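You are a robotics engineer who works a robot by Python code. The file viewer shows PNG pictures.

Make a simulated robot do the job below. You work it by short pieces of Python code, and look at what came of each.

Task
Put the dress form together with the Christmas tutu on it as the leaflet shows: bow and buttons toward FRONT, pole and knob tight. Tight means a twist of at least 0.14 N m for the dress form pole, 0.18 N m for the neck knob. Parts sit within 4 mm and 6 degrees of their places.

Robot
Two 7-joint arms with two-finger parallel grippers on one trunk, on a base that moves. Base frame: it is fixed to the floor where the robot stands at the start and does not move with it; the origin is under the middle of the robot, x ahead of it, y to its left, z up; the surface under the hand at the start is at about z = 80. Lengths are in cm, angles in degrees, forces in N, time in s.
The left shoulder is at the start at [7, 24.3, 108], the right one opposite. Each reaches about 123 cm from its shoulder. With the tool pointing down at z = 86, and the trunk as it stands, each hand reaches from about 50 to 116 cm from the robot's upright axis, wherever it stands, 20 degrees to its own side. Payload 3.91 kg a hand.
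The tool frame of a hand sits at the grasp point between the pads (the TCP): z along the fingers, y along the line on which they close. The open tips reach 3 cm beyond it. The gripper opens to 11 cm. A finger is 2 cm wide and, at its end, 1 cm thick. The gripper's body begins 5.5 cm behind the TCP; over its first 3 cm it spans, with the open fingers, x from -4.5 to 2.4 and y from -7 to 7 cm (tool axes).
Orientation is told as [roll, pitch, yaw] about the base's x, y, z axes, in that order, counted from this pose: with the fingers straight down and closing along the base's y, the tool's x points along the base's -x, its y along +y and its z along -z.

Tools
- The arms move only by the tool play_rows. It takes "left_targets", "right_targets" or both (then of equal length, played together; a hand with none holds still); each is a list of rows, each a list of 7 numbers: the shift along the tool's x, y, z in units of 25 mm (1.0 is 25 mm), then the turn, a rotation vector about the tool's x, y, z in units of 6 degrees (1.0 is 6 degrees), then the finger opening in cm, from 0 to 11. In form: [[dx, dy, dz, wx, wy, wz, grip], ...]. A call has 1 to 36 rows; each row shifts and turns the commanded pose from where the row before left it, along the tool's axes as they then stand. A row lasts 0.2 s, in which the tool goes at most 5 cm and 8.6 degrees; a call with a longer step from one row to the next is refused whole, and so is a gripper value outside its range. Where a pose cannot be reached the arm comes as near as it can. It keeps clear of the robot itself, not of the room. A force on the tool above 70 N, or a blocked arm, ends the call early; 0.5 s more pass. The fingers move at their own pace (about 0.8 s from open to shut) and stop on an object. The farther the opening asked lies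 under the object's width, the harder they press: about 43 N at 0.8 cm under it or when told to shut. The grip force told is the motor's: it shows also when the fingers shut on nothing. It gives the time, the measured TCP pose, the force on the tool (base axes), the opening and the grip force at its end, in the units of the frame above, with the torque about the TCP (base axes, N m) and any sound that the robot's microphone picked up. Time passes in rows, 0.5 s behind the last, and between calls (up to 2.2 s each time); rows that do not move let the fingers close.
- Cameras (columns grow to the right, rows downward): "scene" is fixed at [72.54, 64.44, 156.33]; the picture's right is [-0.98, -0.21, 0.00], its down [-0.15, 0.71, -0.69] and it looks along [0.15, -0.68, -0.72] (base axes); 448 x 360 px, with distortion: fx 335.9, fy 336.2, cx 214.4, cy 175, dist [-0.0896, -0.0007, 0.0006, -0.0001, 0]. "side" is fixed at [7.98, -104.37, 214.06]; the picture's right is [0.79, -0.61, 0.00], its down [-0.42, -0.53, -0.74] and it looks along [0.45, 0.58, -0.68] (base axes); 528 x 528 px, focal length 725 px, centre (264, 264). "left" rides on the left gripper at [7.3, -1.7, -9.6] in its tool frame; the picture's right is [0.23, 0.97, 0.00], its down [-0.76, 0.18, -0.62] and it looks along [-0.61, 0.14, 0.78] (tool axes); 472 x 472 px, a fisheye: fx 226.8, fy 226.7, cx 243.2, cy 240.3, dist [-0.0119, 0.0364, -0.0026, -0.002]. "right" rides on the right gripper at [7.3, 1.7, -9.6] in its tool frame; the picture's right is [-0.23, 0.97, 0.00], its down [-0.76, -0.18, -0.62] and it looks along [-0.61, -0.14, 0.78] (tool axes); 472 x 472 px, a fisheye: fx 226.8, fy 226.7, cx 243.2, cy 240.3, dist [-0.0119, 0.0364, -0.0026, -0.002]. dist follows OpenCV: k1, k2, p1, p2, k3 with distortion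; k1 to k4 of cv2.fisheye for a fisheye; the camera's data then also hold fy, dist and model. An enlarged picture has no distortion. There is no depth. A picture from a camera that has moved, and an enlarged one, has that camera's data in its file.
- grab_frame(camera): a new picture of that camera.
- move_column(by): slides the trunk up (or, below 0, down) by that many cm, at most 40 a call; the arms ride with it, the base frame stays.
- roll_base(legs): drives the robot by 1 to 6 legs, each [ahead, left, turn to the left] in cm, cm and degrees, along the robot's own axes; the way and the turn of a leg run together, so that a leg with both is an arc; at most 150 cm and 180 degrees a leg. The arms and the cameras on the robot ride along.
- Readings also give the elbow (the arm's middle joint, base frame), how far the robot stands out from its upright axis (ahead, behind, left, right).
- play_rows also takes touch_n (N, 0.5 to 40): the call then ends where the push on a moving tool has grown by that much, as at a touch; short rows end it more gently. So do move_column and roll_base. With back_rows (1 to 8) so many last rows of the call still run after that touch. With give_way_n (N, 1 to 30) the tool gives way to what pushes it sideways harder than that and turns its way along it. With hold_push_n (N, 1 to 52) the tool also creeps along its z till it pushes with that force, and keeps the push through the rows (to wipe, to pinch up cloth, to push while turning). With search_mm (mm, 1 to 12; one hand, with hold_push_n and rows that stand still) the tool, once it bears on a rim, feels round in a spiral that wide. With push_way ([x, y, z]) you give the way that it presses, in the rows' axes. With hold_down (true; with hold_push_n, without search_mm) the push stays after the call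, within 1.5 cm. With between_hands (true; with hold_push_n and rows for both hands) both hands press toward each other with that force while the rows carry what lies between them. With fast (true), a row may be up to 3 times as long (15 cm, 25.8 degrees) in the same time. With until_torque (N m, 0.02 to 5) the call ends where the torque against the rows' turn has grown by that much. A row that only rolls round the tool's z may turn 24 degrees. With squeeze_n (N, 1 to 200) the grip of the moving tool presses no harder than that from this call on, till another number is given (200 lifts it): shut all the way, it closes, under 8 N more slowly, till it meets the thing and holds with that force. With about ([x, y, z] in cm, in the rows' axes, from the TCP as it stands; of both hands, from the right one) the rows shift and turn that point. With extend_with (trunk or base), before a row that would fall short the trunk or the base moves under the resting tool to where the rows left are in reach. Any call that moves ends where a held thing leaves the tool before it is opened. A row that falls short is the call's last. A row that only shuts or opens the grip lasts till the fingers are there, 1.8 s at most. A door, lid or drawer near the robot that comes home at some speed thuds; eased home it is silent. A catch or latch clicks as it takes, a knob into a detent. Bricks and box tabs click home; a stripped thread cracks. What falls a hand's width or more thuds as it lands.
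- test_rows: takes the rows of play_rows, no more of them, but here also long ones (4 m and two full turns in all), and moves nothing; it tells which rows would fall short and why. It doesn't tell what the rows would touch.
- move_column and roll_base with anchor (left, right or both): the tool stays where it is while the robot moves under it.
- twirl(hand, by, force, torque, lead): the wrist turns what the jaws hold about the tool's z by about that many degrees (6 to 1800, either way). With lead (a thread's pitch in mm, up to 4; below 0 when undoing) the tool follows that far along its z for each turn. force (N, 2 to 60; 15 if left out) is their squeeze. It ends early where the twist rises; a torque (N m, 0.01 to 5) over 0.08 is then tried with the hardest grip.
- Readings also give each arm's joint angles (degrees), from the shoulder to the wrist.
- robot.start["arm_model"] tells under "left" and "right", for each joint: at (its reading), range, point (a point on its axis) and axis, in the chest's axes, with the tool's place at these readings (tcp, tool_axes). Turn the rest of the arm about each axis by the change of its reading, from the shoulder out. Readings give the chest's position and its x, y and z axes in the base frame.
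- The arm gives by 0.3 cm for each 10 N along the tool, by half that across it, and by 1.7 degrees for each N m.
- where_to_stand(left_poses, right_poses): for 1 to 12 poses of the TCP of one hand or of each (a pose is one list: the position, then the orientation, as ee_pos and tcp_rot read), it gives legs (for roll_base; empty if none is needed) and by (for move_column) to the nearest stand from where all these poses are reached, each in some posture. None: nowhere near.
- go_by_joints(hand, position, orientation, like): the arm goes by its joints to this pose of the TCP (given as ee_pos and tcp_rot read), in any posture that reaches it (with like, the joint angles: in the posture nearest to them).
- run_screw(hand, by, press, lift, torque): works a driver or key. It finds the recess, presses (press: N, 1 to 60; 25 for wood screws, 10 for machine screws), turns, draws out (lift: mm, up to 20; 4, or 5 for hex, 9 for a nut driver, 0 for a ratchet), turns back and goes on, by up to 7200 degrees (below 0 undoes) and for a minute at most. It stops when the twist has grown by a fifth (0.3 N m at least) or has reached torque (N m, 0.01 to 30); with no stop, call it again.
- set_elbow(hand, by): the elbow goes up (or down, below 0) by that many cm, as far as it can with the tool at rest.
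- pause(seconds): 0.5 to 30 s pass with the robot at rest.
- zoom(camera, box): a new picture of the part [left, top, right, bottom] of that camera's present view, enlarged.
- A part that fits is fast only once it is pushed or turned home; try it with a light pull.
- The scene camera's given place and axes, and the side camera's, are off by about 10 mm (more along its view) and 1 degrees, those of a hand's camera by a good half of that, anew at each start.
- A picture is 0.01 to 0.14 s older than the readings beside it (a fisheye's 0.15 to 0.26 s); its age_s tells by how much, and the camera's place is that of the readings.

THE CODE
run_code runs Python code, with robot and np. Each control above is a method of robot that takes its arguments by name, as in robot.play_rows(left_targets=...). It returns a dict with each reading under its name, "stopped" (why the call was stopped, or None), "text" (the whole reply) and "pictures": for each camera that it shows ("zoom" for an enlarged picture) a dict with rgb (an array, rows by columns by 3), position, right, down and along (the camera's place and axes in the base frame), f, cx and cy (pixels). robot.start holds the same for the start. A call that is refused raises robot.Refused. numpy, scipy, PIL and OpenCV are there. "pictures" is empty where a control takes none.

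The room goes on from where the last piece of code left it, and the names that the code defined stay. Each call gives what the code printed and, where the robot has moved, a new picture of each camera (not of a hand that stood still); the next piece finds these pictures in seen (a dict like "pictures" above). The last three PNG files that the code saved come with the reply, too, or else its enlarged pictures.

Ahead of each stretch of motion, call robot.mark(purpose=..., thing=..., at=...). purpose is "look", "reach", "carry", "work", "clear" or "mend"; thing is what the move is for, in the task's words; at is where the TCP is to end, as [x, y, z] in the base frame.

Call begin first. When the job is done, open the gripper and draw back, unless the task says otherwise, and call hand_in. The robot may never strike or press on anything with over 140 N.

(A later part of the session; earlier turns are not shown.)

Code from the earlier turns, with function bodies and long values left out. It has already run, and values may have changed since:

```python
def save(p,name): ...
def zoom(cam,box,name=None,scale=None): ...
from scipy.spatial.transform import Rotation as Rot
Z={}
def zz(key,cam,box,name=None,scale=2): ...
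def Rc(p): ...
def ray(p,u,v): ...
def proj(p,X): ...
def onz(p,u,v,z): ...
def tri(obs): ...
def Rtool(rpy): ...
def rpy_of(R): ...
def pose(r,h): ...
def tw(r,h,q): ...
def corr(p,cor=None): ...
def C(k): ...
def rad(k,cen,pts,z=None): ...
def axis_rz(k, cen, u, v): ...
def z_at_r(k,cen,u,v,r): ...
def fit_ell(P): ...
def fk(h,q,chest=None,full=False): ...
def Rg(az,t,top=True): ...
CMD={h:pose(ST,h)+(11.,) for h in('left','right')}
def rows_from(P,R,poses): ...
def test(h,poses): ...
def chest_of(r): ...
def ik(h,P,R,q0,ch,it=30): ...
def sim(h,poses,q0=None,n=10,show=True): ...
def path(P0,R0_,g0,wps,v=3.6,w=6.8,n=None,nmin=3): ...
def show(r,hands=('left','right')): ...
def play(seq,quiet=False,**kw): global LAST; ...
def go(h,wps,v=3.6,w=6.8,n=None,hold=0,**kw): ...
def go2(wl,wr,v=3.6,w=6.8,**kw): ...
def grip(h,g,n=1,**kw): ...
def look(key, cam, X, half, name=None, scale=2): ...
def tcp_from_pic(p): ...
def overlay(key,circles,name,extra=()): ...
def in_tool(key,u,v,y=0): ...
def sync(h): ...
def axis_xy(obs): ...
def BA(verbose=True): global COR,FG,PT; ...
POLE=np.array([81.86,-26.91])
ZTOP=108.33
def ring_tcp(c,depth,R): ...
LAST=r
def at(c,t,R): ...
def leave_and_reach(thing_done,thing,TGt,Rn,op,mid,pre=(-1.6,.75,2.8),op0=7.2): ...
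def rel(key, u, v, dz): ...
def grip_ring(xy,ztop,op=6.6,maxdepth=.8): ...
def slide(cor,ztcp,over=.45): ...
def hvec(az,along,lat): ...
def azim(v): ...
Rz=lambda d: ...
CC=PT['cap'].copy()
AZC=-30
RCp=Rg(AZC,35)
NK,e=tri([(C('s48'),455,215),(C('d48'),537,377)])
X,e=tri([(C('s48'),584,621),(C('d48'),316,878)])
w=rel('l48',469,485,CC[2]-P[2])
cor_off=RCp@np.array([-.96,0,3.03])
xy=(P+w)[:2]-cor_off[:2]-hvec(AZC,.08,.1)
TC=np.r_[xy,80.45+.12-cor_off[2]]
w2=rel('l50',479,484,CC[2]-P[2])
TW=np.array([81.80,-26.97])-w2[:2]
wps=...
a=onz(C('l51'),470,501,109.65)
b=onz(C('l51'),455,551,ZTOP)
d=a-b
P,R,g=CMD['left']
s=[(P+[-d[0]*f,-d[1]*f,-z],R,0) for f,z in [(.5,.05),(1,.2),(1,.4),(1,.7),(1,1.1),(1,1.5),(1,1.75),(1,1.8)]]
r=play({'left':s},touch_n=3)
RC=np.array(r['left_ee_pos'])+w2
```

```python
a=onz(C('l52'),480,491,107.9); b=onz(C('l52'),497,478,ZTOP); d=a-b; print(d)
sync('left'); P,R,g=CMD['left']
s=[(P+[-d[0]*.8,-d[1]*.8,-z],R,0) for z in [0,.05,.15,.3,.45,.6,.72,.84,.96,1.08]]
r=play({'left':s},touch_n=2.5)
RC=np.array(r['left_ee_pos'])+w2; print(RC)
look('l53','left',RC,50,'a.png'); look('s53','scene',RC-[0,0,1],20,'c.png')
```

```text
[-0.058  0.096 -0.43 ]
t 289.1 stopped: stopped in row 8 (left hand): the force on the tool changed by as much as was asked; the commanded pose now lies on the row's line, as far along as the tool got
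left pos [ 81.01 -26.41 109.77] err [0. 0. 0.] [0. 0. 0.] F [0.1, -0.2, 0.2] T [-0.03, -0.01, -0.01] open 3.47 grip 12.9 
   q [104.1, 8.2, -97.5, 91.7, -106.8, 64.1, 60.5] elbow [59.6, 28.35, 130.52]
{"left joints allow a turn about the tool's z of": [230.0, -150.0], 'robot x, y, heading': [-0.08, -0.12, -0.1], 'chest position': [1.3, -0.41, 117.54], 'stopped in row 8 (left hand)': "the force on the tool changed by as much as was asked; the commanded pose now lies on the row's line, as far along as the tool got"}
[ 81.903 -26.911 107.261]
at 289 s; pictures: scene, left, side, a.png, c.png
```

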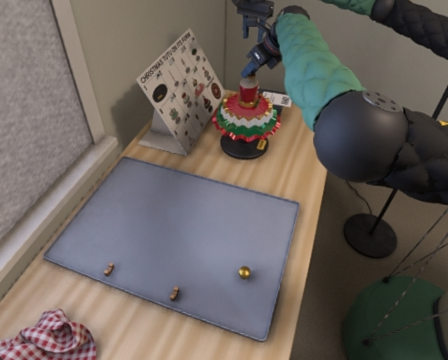

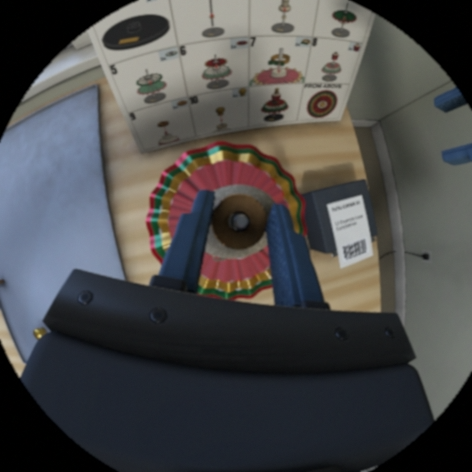

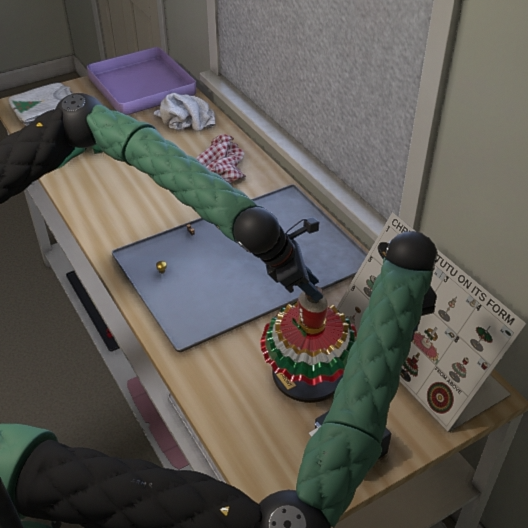

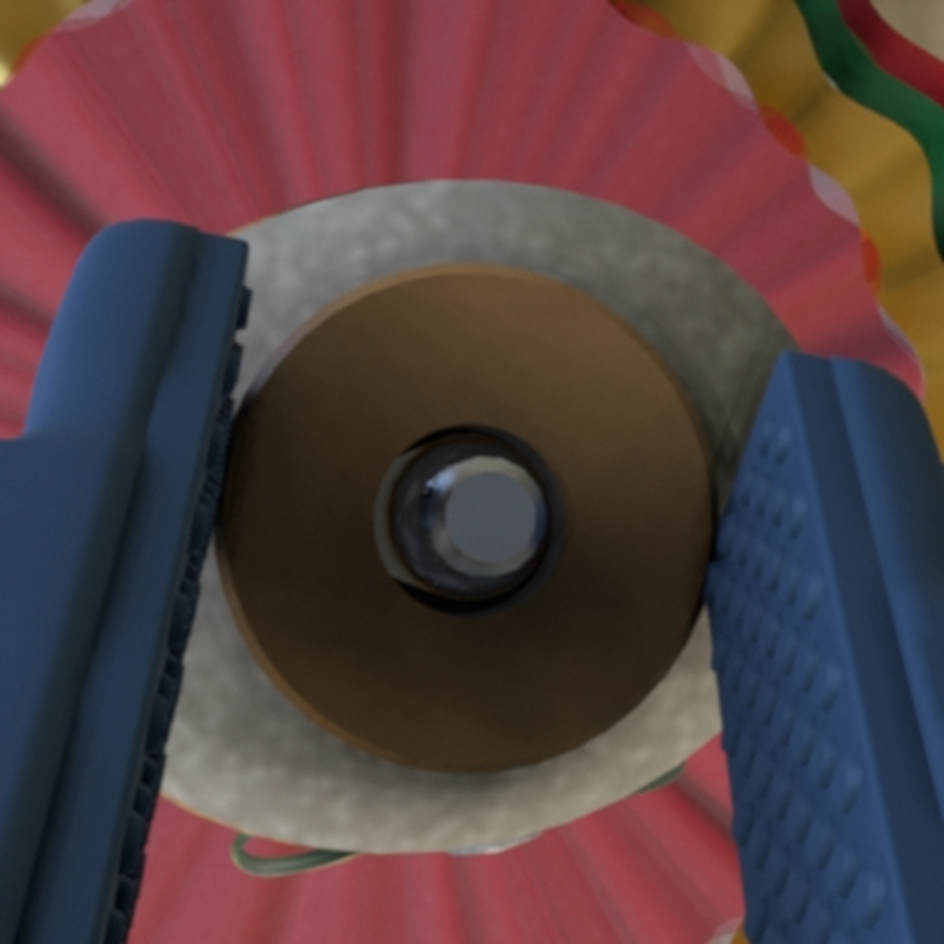

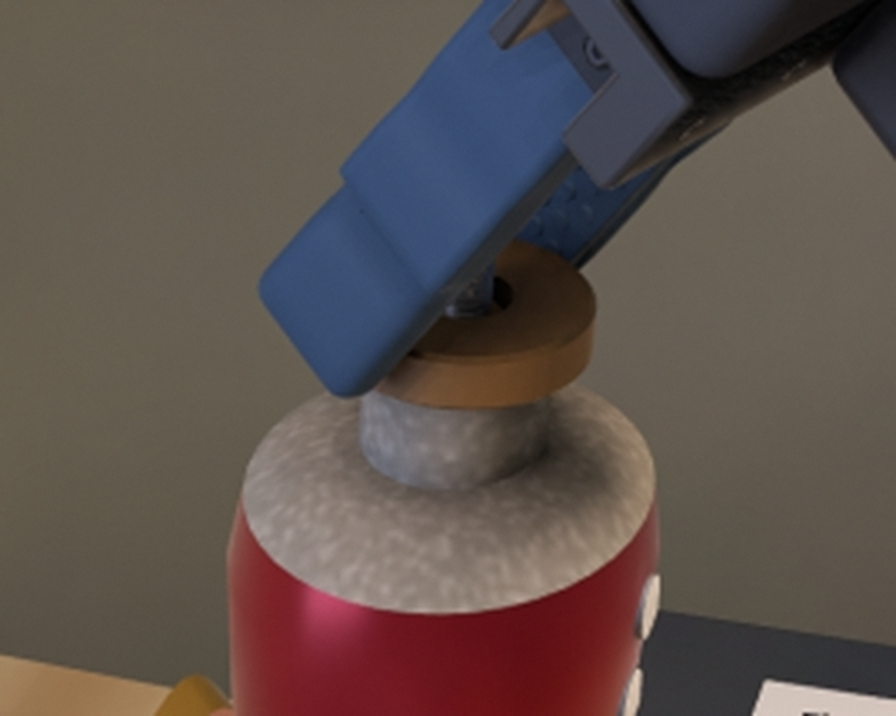

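```python
V=np.array([onz(C('l49'),u,v,83.2) for u,v in [(329,393),(409,403),(473,456),(507,537),(499,621),(454,694),(385,727),(305,720),(240,670),(204,595),(207,503),(256,430)]])
c=V.mean(0); an=np.array([azim(v-c) for v in V]); ph=np.degrees(np.angle(np.mean(np.exp(1j*np.radians(an*12)))))/12
print(c,np.linalg.norm(V-c,axis=1).mean(),ph, PT['knob'])
AZK=ph+15+30*np.round((70-ph-15)/30); print(AZK)
KC=PT['knob'].copy(); RK=Rg(AZK,0); TK=np.r_[KC[:2],81.85+3.04]
q=sim('left',[((78,-24,115),RCp),((74,0,108),Rg(20,18)),(TK,RK),((78,-5,112),RK),((*POLE,113),RK)])
r=leave_and_reach('wooden neck cap','neck knob',TK,RK,4.4,[((76,-10,112),Rg(0,25),4.6),((73.8,17,98),Rg(AZK-15,4),4.4)],pre=(0,0,3.6),op0=4.8)
look('l54','left',KC,50,'a.png'); print(proj(C('l54'),KC))
look('s54','scene',KC+[0,0,1],22,'b.png'); print(proj(C('s54'),KC))
look('d54','side',np.r_[POLE,106],25,'c.png')
```

```text
[73.636 23.697 83.2  ] 1.3530062145550534 -7.272458642182538 [73.577 23.517 83.606]
67.72754135781746
[ 78. -24. 115.] [ 108.   11.  -95.   97. -104.   67.   62.] min|q6| 64 err 0.0 elbow [ 60.  31. 133.]
[ 74.   0. 108.] [ 108.   28. -101.  110.  -94.   86.  101.] min|q6| 69 err 0.0 elbow [ 56.  46. 132.]
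[73.6 23.5 84.9] [  92.   50. -107.  109.  -94.   74.  127.] min|q6| 74 err 0.0 elbow [ 46.  63. 118.]
[ 78.  -5. 112.] [106.  22. -95.  94. -76.  89. 139.] min|q6| 76 err 0.0 elbow [ 58.  41. 131.]
[ 81.9 -26.9 113. ] [105.  -2. -94.  68. -75.  91. 137.] min|q6| 89 err 0.0 elbow [ 61.  19. 131.]
t 295.4 stopped: None
left pos [73.11 23.44 88.43] err [-0.47 -0.08 -0.06] [-0.5 -0.1  0.5] F [-0.9, -0.1, -0.4] T [0.01, 0.0, 0.0] open 4.45 grip 0.0 
   q [94.1, 50.3, -106.2, 110.0, -92.4, 76.1, 127.7] elbow [44.14, 63.65, 119.61]
{"left joints allow a turn about the tool's z of": [290.0, -40.0], 'robot x, y, heading': [-0.08, -0.12, -0.1], 'chest position': [1.13, -0.18, 118.01]}
[469.243 507.754]
[442.219 401.499]
at 295 s; pictures: scene, left, side, a.png, b.png, c.png
```

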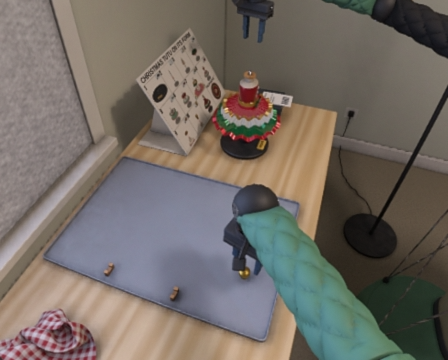

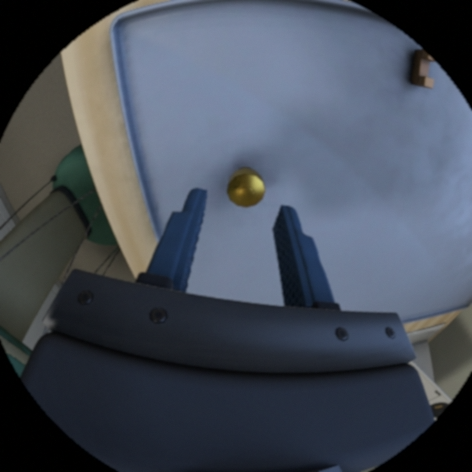

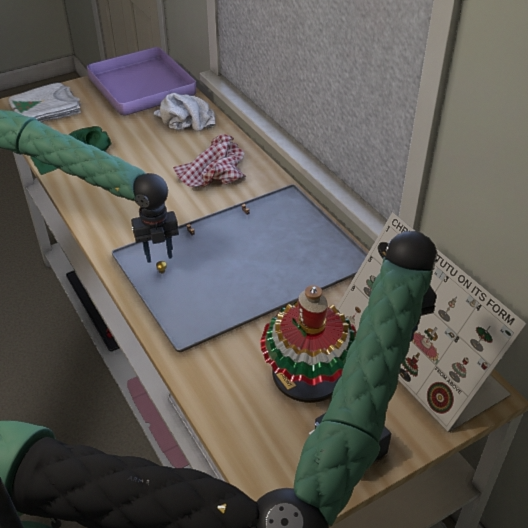

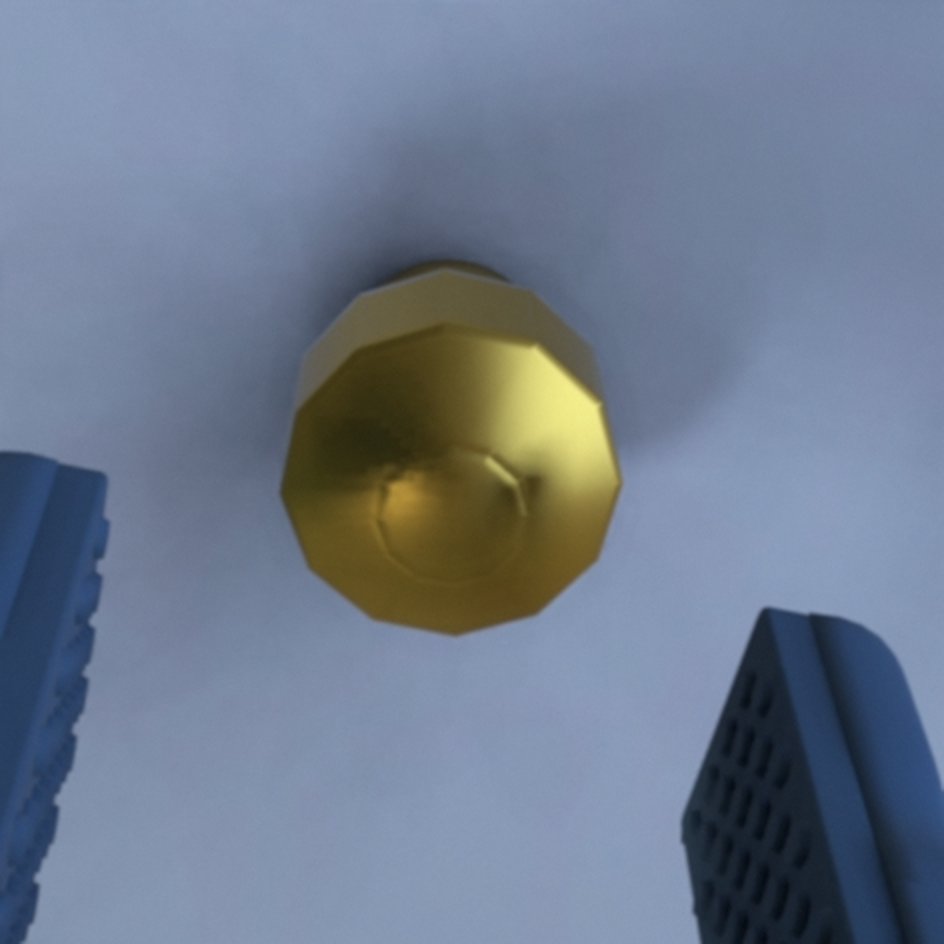

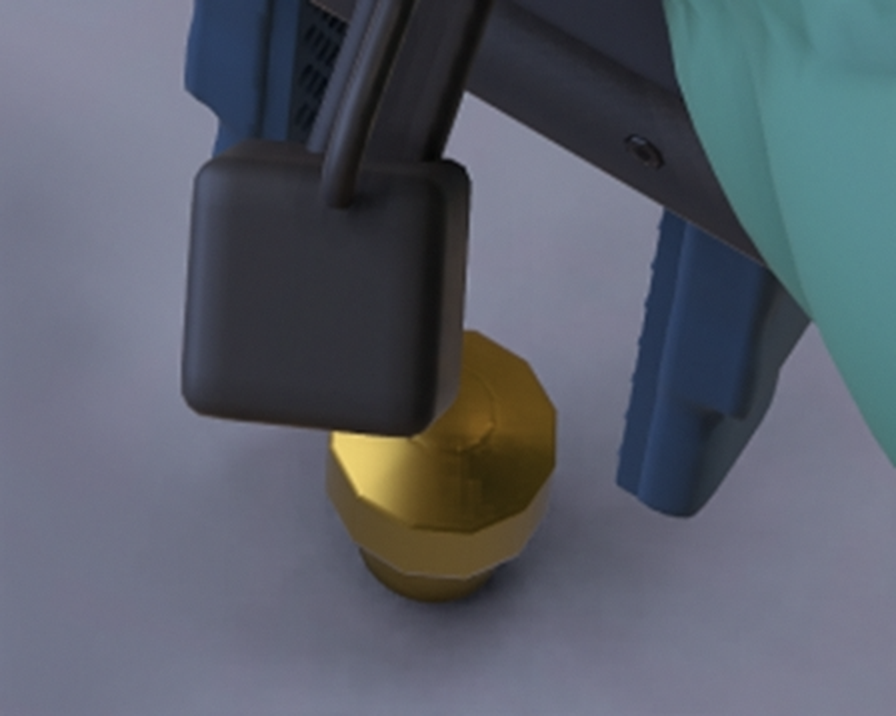

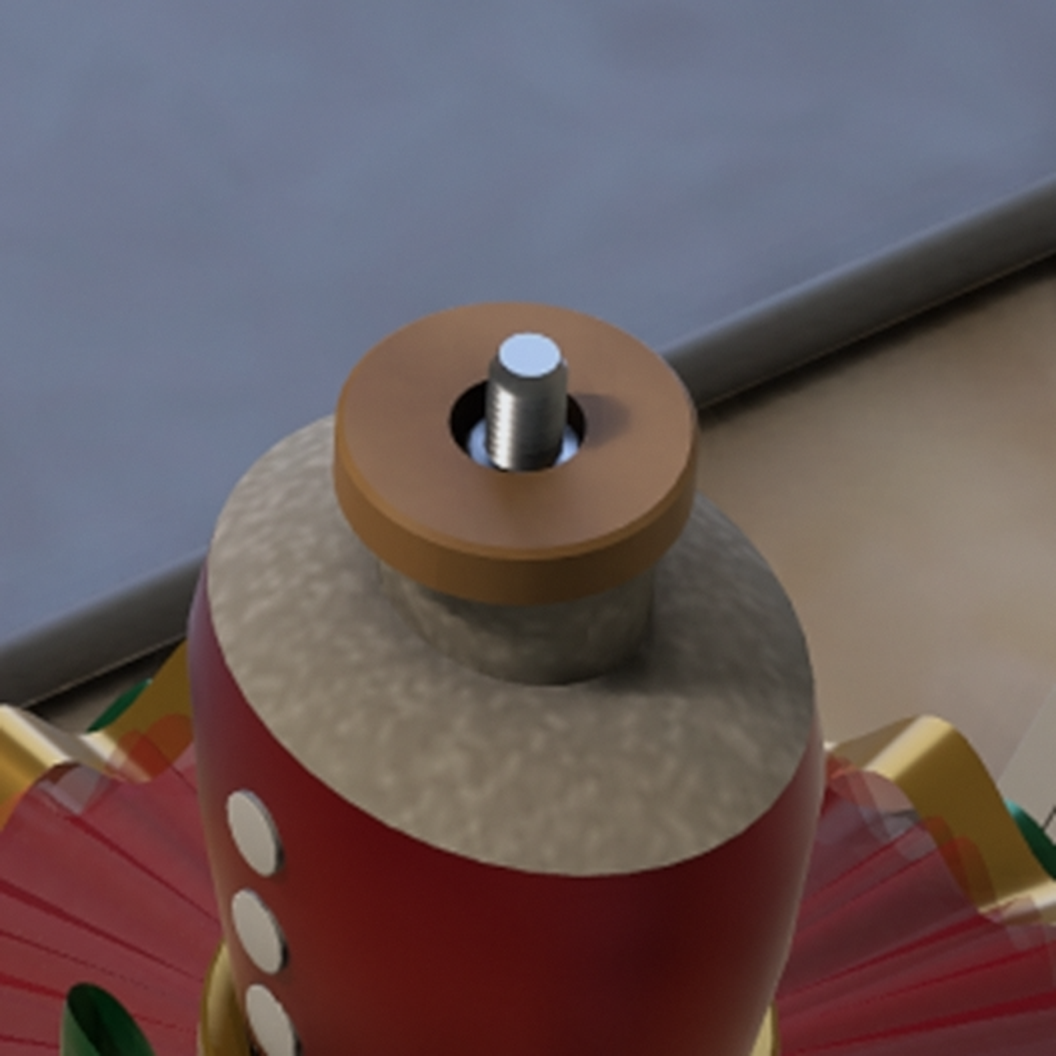

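```python
P,R=pose(LAST,'left')
VV=[(441,323),(537,343),(601,403),(621,483),(599,558),(539,614),(456,634),(373,618),(309,568),(280,493),(295,414),(354,349)]
V=np.array([rel('l54',u,v,83.2-P[2]) for u,v in VV]); c=V.mean(0); an=np.array([azim(v-c) for v in V]); ph=np.degrees(np.angle(np.mean(np.exp(1j*np.radians(an*12)))))/12
print(P+c,np.linalg.norm(V-c,axis=1).mean(),ph,P+rel('l54',450,515,83.6-P[2]),KC, tcp_from_pic(Z['l54'])[0])
print(tri([(C('l54'),450,515),(C('s54'),446,410)]))
sync('left')
xy=(P+c)[:2]-hvec(AZK,0,.1); TK=np.r_[xy,81.85+3.04]; print(TK)
r=go('left',[(TK+[0,0,1.5],RK,4.0),(TK,RK,3.8)],v=1.0,touch_n=3)
look('l55','left',KC,50,'a.png')
P,R=pose(LAST,'left')
print([proj(C('l55'),tcp_from_pic(Z['l55'])[0]+R@np.array(q)) for q in [(0,0,P[2]-83.2),(0,0,P[2]-83.6),(.96,2.0,3.04),(-.96,2.0,3.04),(.96,-2.0,3.04)]])
```

```text
[73.445 23.615 83.2  ] 1.365775227709254 -7.01369431893857 [73.433 23.585 83.6  ] [73.577 23.517 83.606] [73.108 23.438 88.633]
(array([73.482, 23.828, 84.121]), [0.08, 0.08])
[73.538 23.577 84.89 ]
t 297.7 stopped: None
left pos [73.65 23.56 84.89] err [ 0.11 -0.02  0.  ] [ 0.2  0.3 -0.2] F [1.1, 0.3, 1.0] T [0.0, 0.04, -0.01] open 3.88 grip 0.1 
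   q [91.6, 49.4, -107.0, 108.2, -94.4, 74.7, 126.8] elbow [44.88, 62.9, 118.12]
{"left joints allow a turn about the tool's z of": [290.0, -40.0], 'robot x, y, heading': [-0.08, -0.12, -0.1], 'chest position': [1.14, -0.19, 118.01]}
[array([459.784, 450.725]), array([459.323, 487.028]), array([780.276, 276.321]), array([699.433, 501.068]), array([192.137, 158.046])]
at 298 s; pictures: scene, left, side, a.png
```

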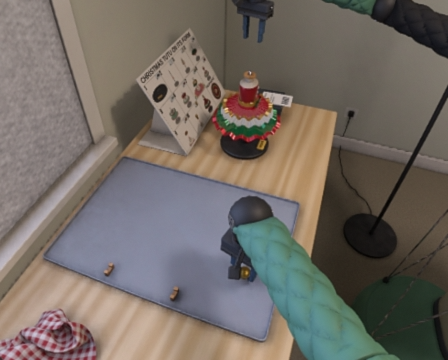

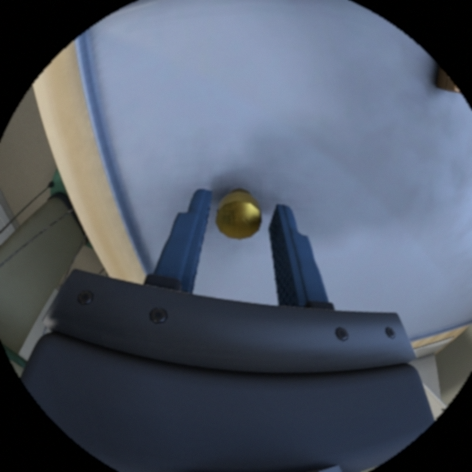

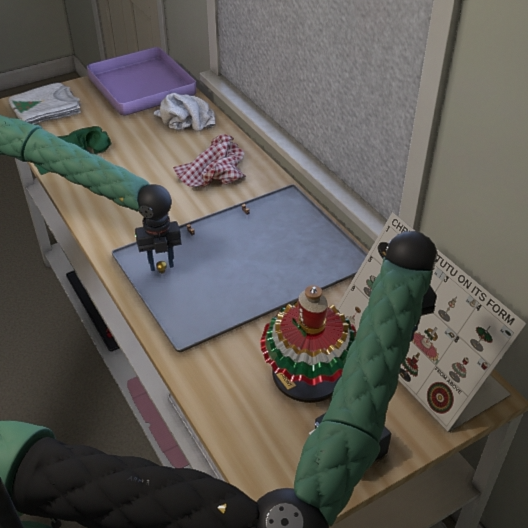

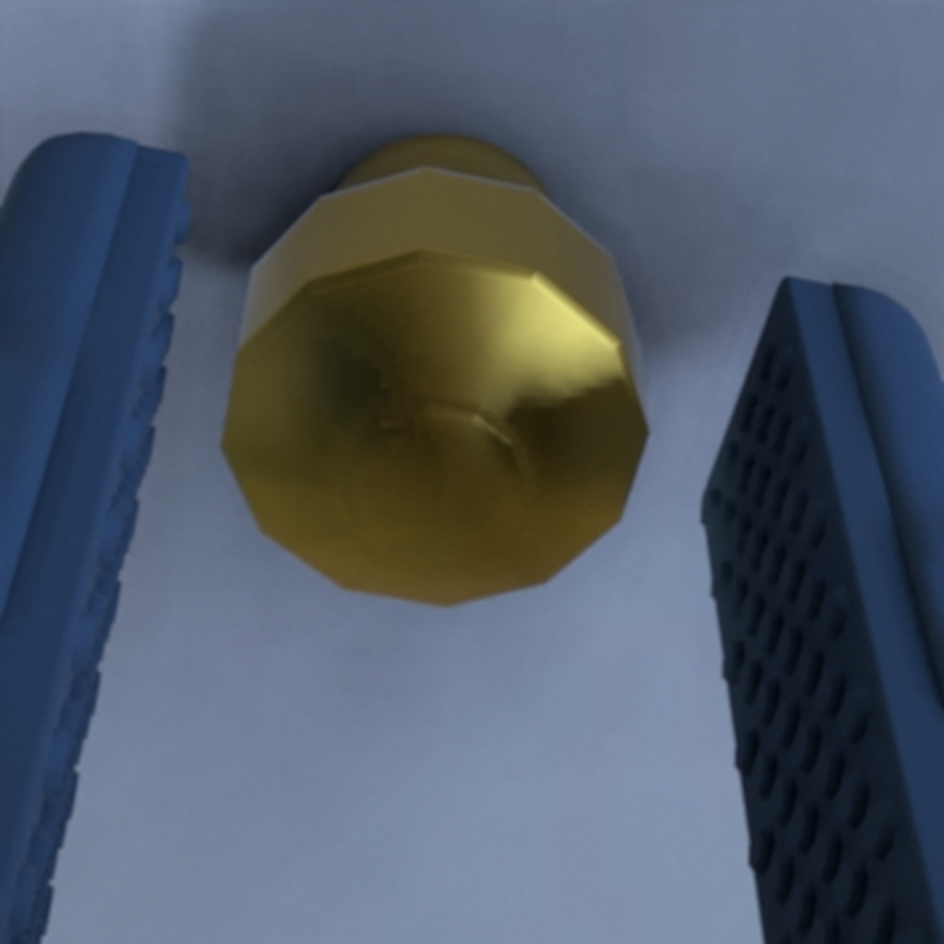

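```python
r=grip('left',0,n=3,squeeze_n=20)
P,R=pose(LAST,'left')
look('l56','left',[P[0],P[1],82.8],40,'a.png')
look('s56','scene',[P[0],P[1],82.8],25,'b.png')
look('d56','side',[P[0],P[1],82.8],30,'c.png')
```

```text
t 299.2 stopped: None
left pos [73.64 23.56 84.9 ] err [ 0.1  -0.02  0.01] [ 0.5 -0.  -0.2] F [1.2, 0.0, 0.9] T [0.0, -0.04, 0.02] open 2.7 grip 16.5 
   q [91.7, 49.3, -107.0, 108.3, -94.8, 74.8, 127.1] elbow [45.14, 63.04, 117.99]
{"left joints allow a turn about the tool's z of": [290.0, -40.0], 'robot x, y, heading': [-0.08, -0.12, -0.1], 'chest position': [1.14, -0.19, 118.01]}
at 299 s; pictures: scene, left, side, a.png, b.png, c.png
```

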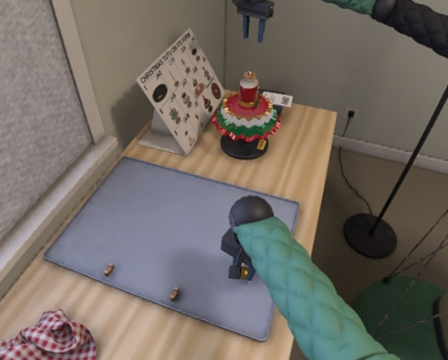

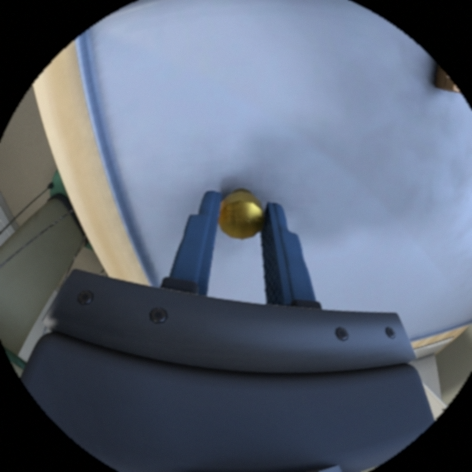

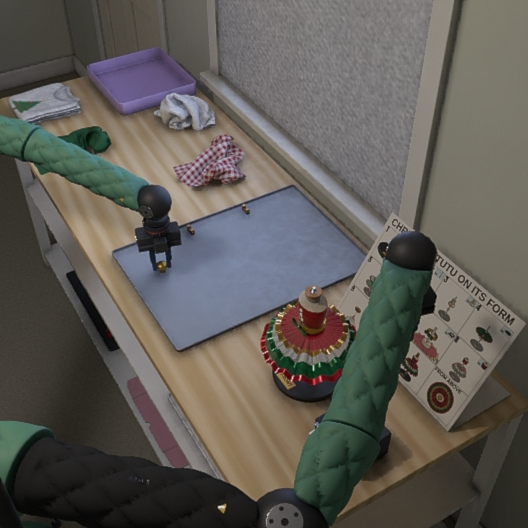

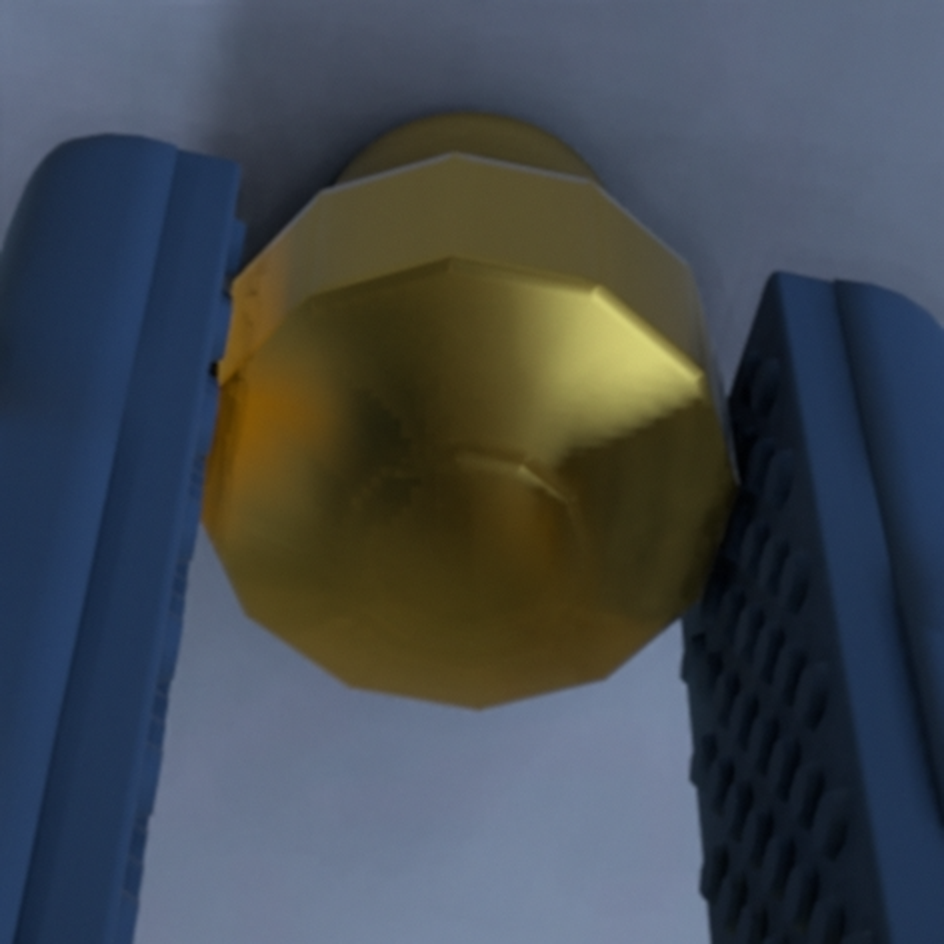

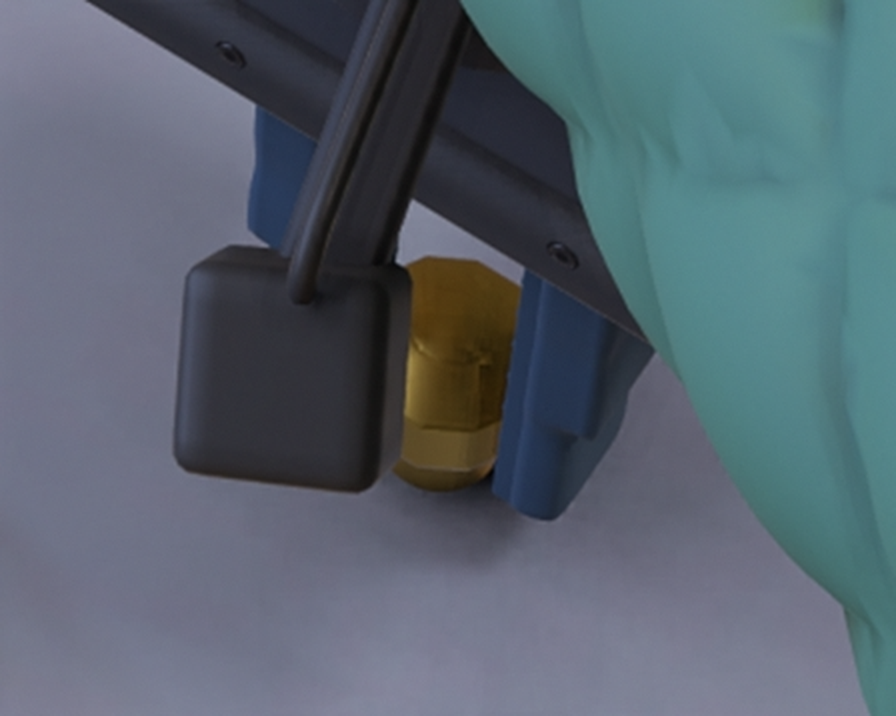

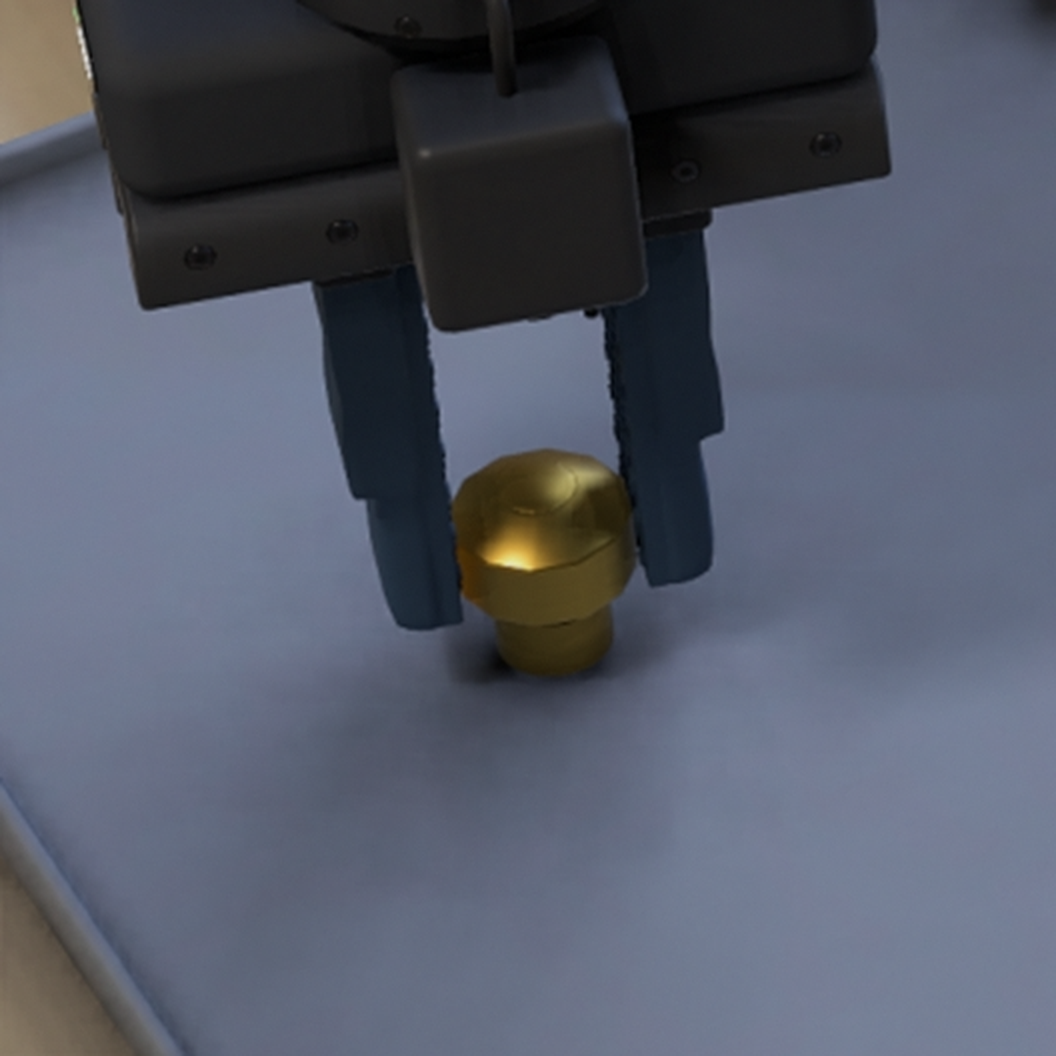

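```python
V=[(450,258),(600,287),(703,378),(738,490),(705,597),(607,678),(480,708),(350,686),(247,615),(202,515),(222,385),(310,298)]
P,R=pose(LAST,'left')
for dz in(-1.7,-1.9,-2.1):
    pts=np.array([rel('l56',u,v,dz) for u,v in V]); c=pts.mean(0)
    print(dz,c,R.T@c,np.linalg.norm(pts-c,axis=1).mean())
print(Z['l56']['rgb'].shape)
```

```text
-1.7 [ 0.01   0.089 -1.7  ] [ 0.071 -0.019  1.701] 1.3636188313723823
-1.9 [-0.015 -0.042 -1.9  ] [-0.061  0.009  1.9  ] 1.3886030194376282
-2.1 [-0.041 -0.173 -2.1  ] [-0.194  0.036  2.098] 1.4135872075028713
(472, 472, 3)
at 299 s; pictures: none, as the robot has not moved
```

```python
wp=[((73.9,23.0,89),RK),((75,10,104),RK),((79,-13,115.8),RK),((81.6,-25.6,115.0),RK),((POLE[0],POLE[1],113.7),RK)]
sim('left',wp)
R1=RK@Rot.from_euler('z',130,degrees=True).as_matrix();R2=RK@Rot.from_euler('z',260,degrees=True).as_matrix()
sim('left',wp+[((POLE[0],POLE[1],112.6),R1),((POLE[0],POLE[1],112.6),R2)])
test('left',wp);
```

```text
[73.9 23.  89. ] [  94.   50. -106.  109.  -92.   77.  127.] min|q6| 75 err 0.0 elbow [ 46.  63. 119.]
[ 75.  10. 104.] [102.  38. -99. 106. -82.  85. 135.] min|q6| 78 err 0.0 elbow [ 52.  55. 126.]
[ 79.  -13.  115.8] [107.  14. -94.  85. -74.  91. 139.] min|q6| 86 err 0.0 elbow [ 60.  33. 133.]
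[ 81.6 -25.6 115. ] [106.  -1. -94.  69. -75.  91. 137.] min|q6| 91 err 0.02 elbow [ 61.  20. 132.]
[ 81.9 -26.9 113.7] [105.  -2. -94.  68. -75.  91. 137.] min|q6| 91 err 0.0 elbow [ 61.  18. 131.]
[73.9 23.  89. ] [  94.   50. -106.  109.  -92.   77.  127.] min|q6| 75 err 0.0 elbow [ 46.  63. 119.]
[ 75.  10. 104.] [102.  38. -99. 106. -82.  85. 135.] min|q6| 78 err 0.0 elbow [ 52.  55. 126.]
[ 79.  -13.  115.8] [107.  14. -94.  85. -74.  91. 139.] min|q6| 86 err 0.0 elbow [ 60.  33. 133.]
[ 81.6 -25.6 115. ] [106.  -1. -94.  69. -75.  91. 137.] min|q6| 91 err 0.02 elbow [ 61.  20. 132.]
[ 81.9 -26.9 113.7] [105.  -2. -94.  68. -75.  91. 137.] min|q6| 91 err 0.0 elbow [ 61.  18. 131.]
[ 81.9 -26.9 112.6] [100.  -2. -88.  68. -82.  95.   8.] min|q6| 91 err 0.0 elbow [ 62.  19. 127.]
[ 81.9 -26.9 112.6] [  98.   -2.  -85.   68.  -85.   97. -122.] min|q6| 95 err 0.0 elbow [ 62.  18. 125.]
every row is in reach
at 299 s; pictures: scene, side
```

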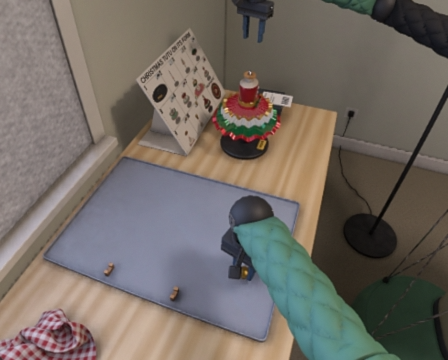

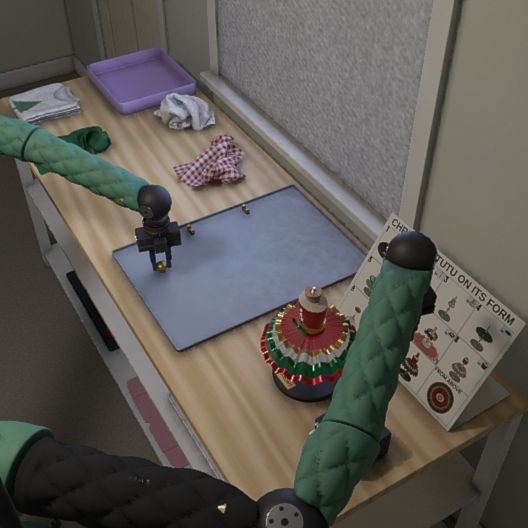

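```python
look('s57r','scene',[POLE[0],POLE[1],109],16,'a.png')
look('d57r','side',[POLE[0],POLE[1],109],22,'b.png')
for k in('s57r','d57r'): print(k,proj(C(k),[POLE[0],POLE[1],ZTOP]),proj(C(k),[POLE[0],POLE[1],107.2]))
sync('left')
robot.mark(purpose='carry',thing='neck knob',at=[POLE[0],POLE[1],112.8])
r=go('left',[(p,R_,0) for p,R_ in wp],v=3.6,hold=1)
look('l57','left',[POLE[0],POLE[1],109.5],50,'c.png');
```

```text
s57r [446.17  412.648] [438.12  506.538]
d57r [530.833 593.406] [524.86  685.483]
t 304.6 stopped: None
left pos [ 82.14 -26.73 113.95] err [0.28 0.18 0.25] [-0.1  0.2  0.1] F [0.2, 0.5, -0.8] T [-0.01, 0.02, -0.02] open 2.7 grip 17.1 
   q [105.2, -1.6, -94.5, 67.4, -74.4, 90.7, 136.3] elbow [59.03, 19.26, 131.7]
{"left joints allow a turn about the tool's z of": [300.0, -40.0], 'robot x, y, heading': [-0.08, -0.12, -0.1], 'chest position': [1.31, -0.61, 117.8]}
at 305 s; pictures: scene, left, side, a.png, b.png, c.png
```

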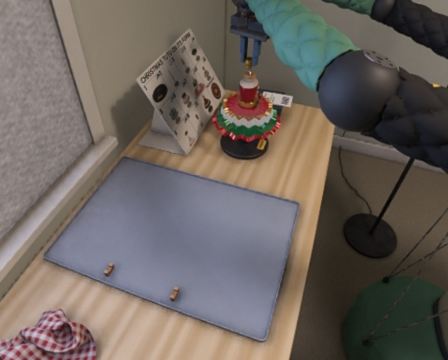

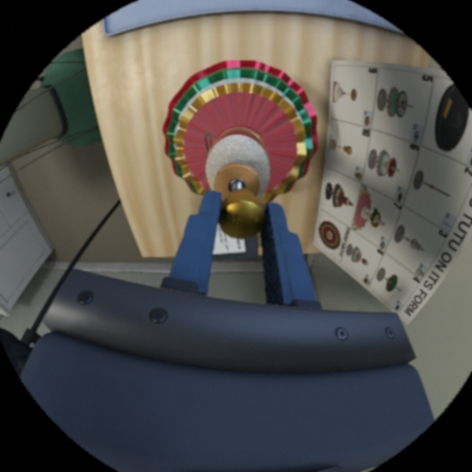

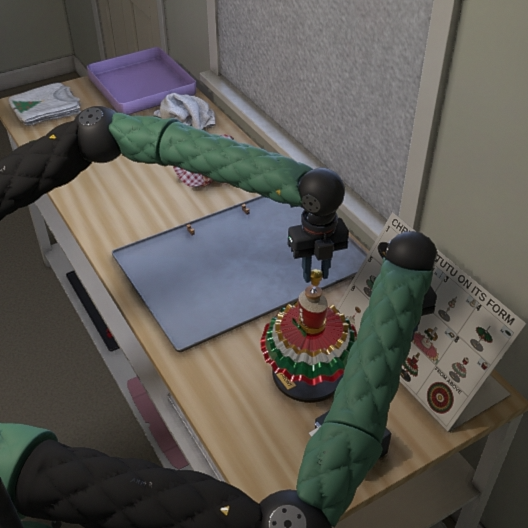

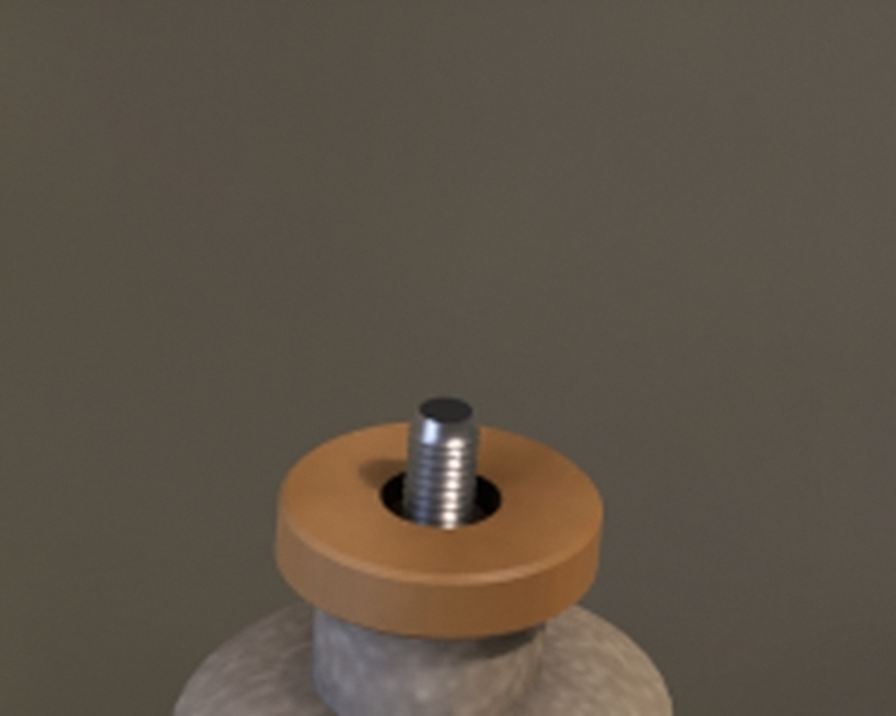

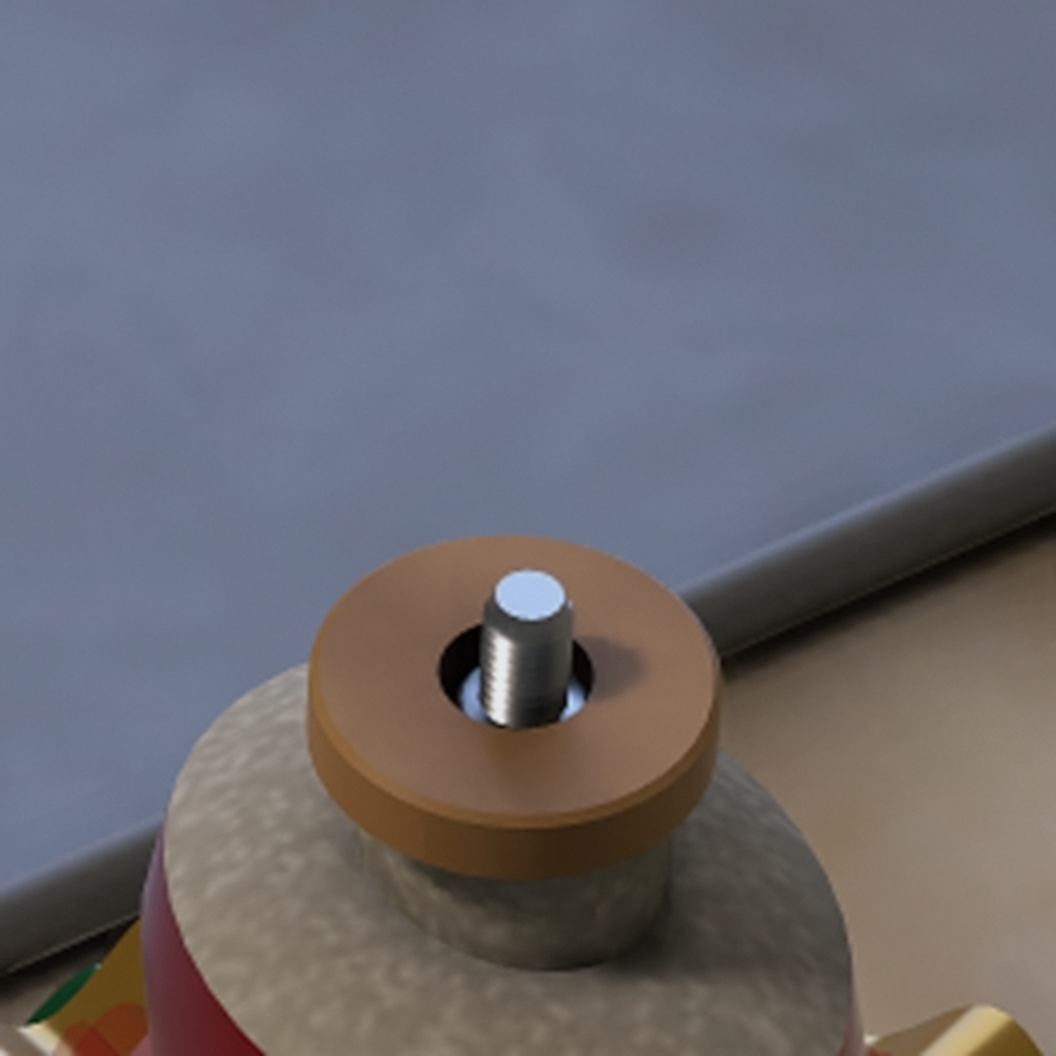

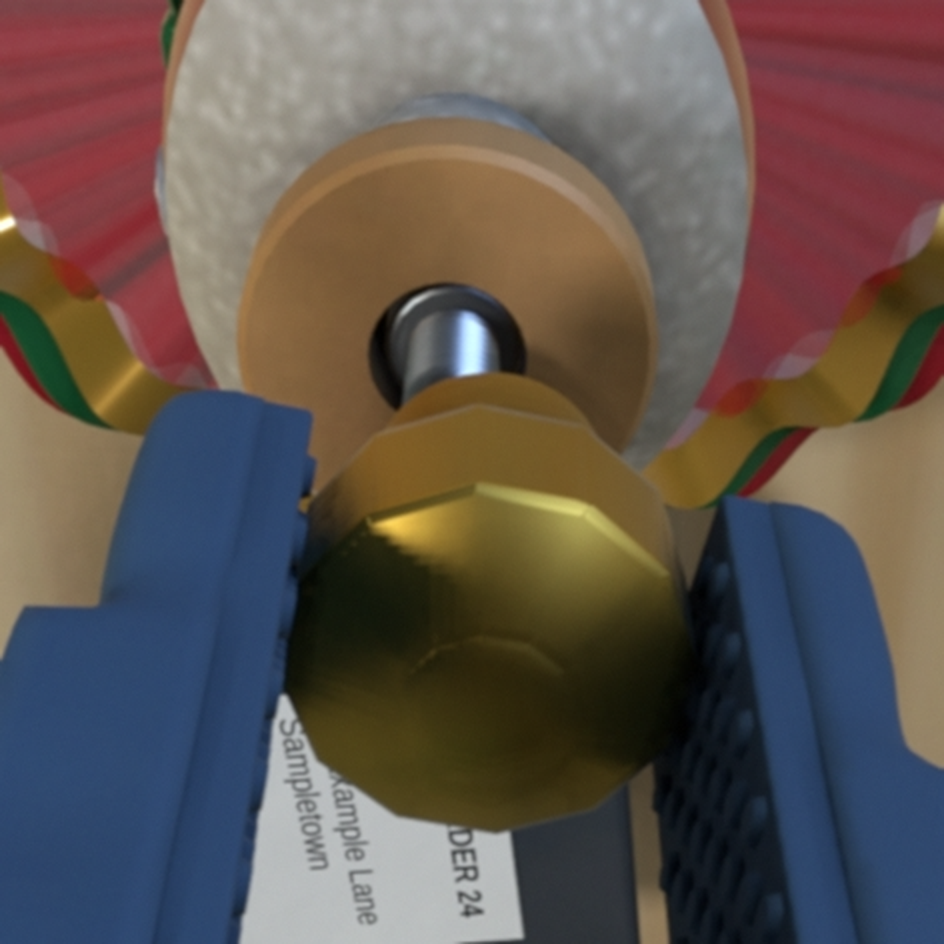

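```python
look('s57','scene',[POLE[0],POLE[1],109],16,'a.png')
look('d57','side',[POLE[0],POLE[1],109],22,'b.png');
```

```text
at 305 s; pictures: a.png, b.png
```

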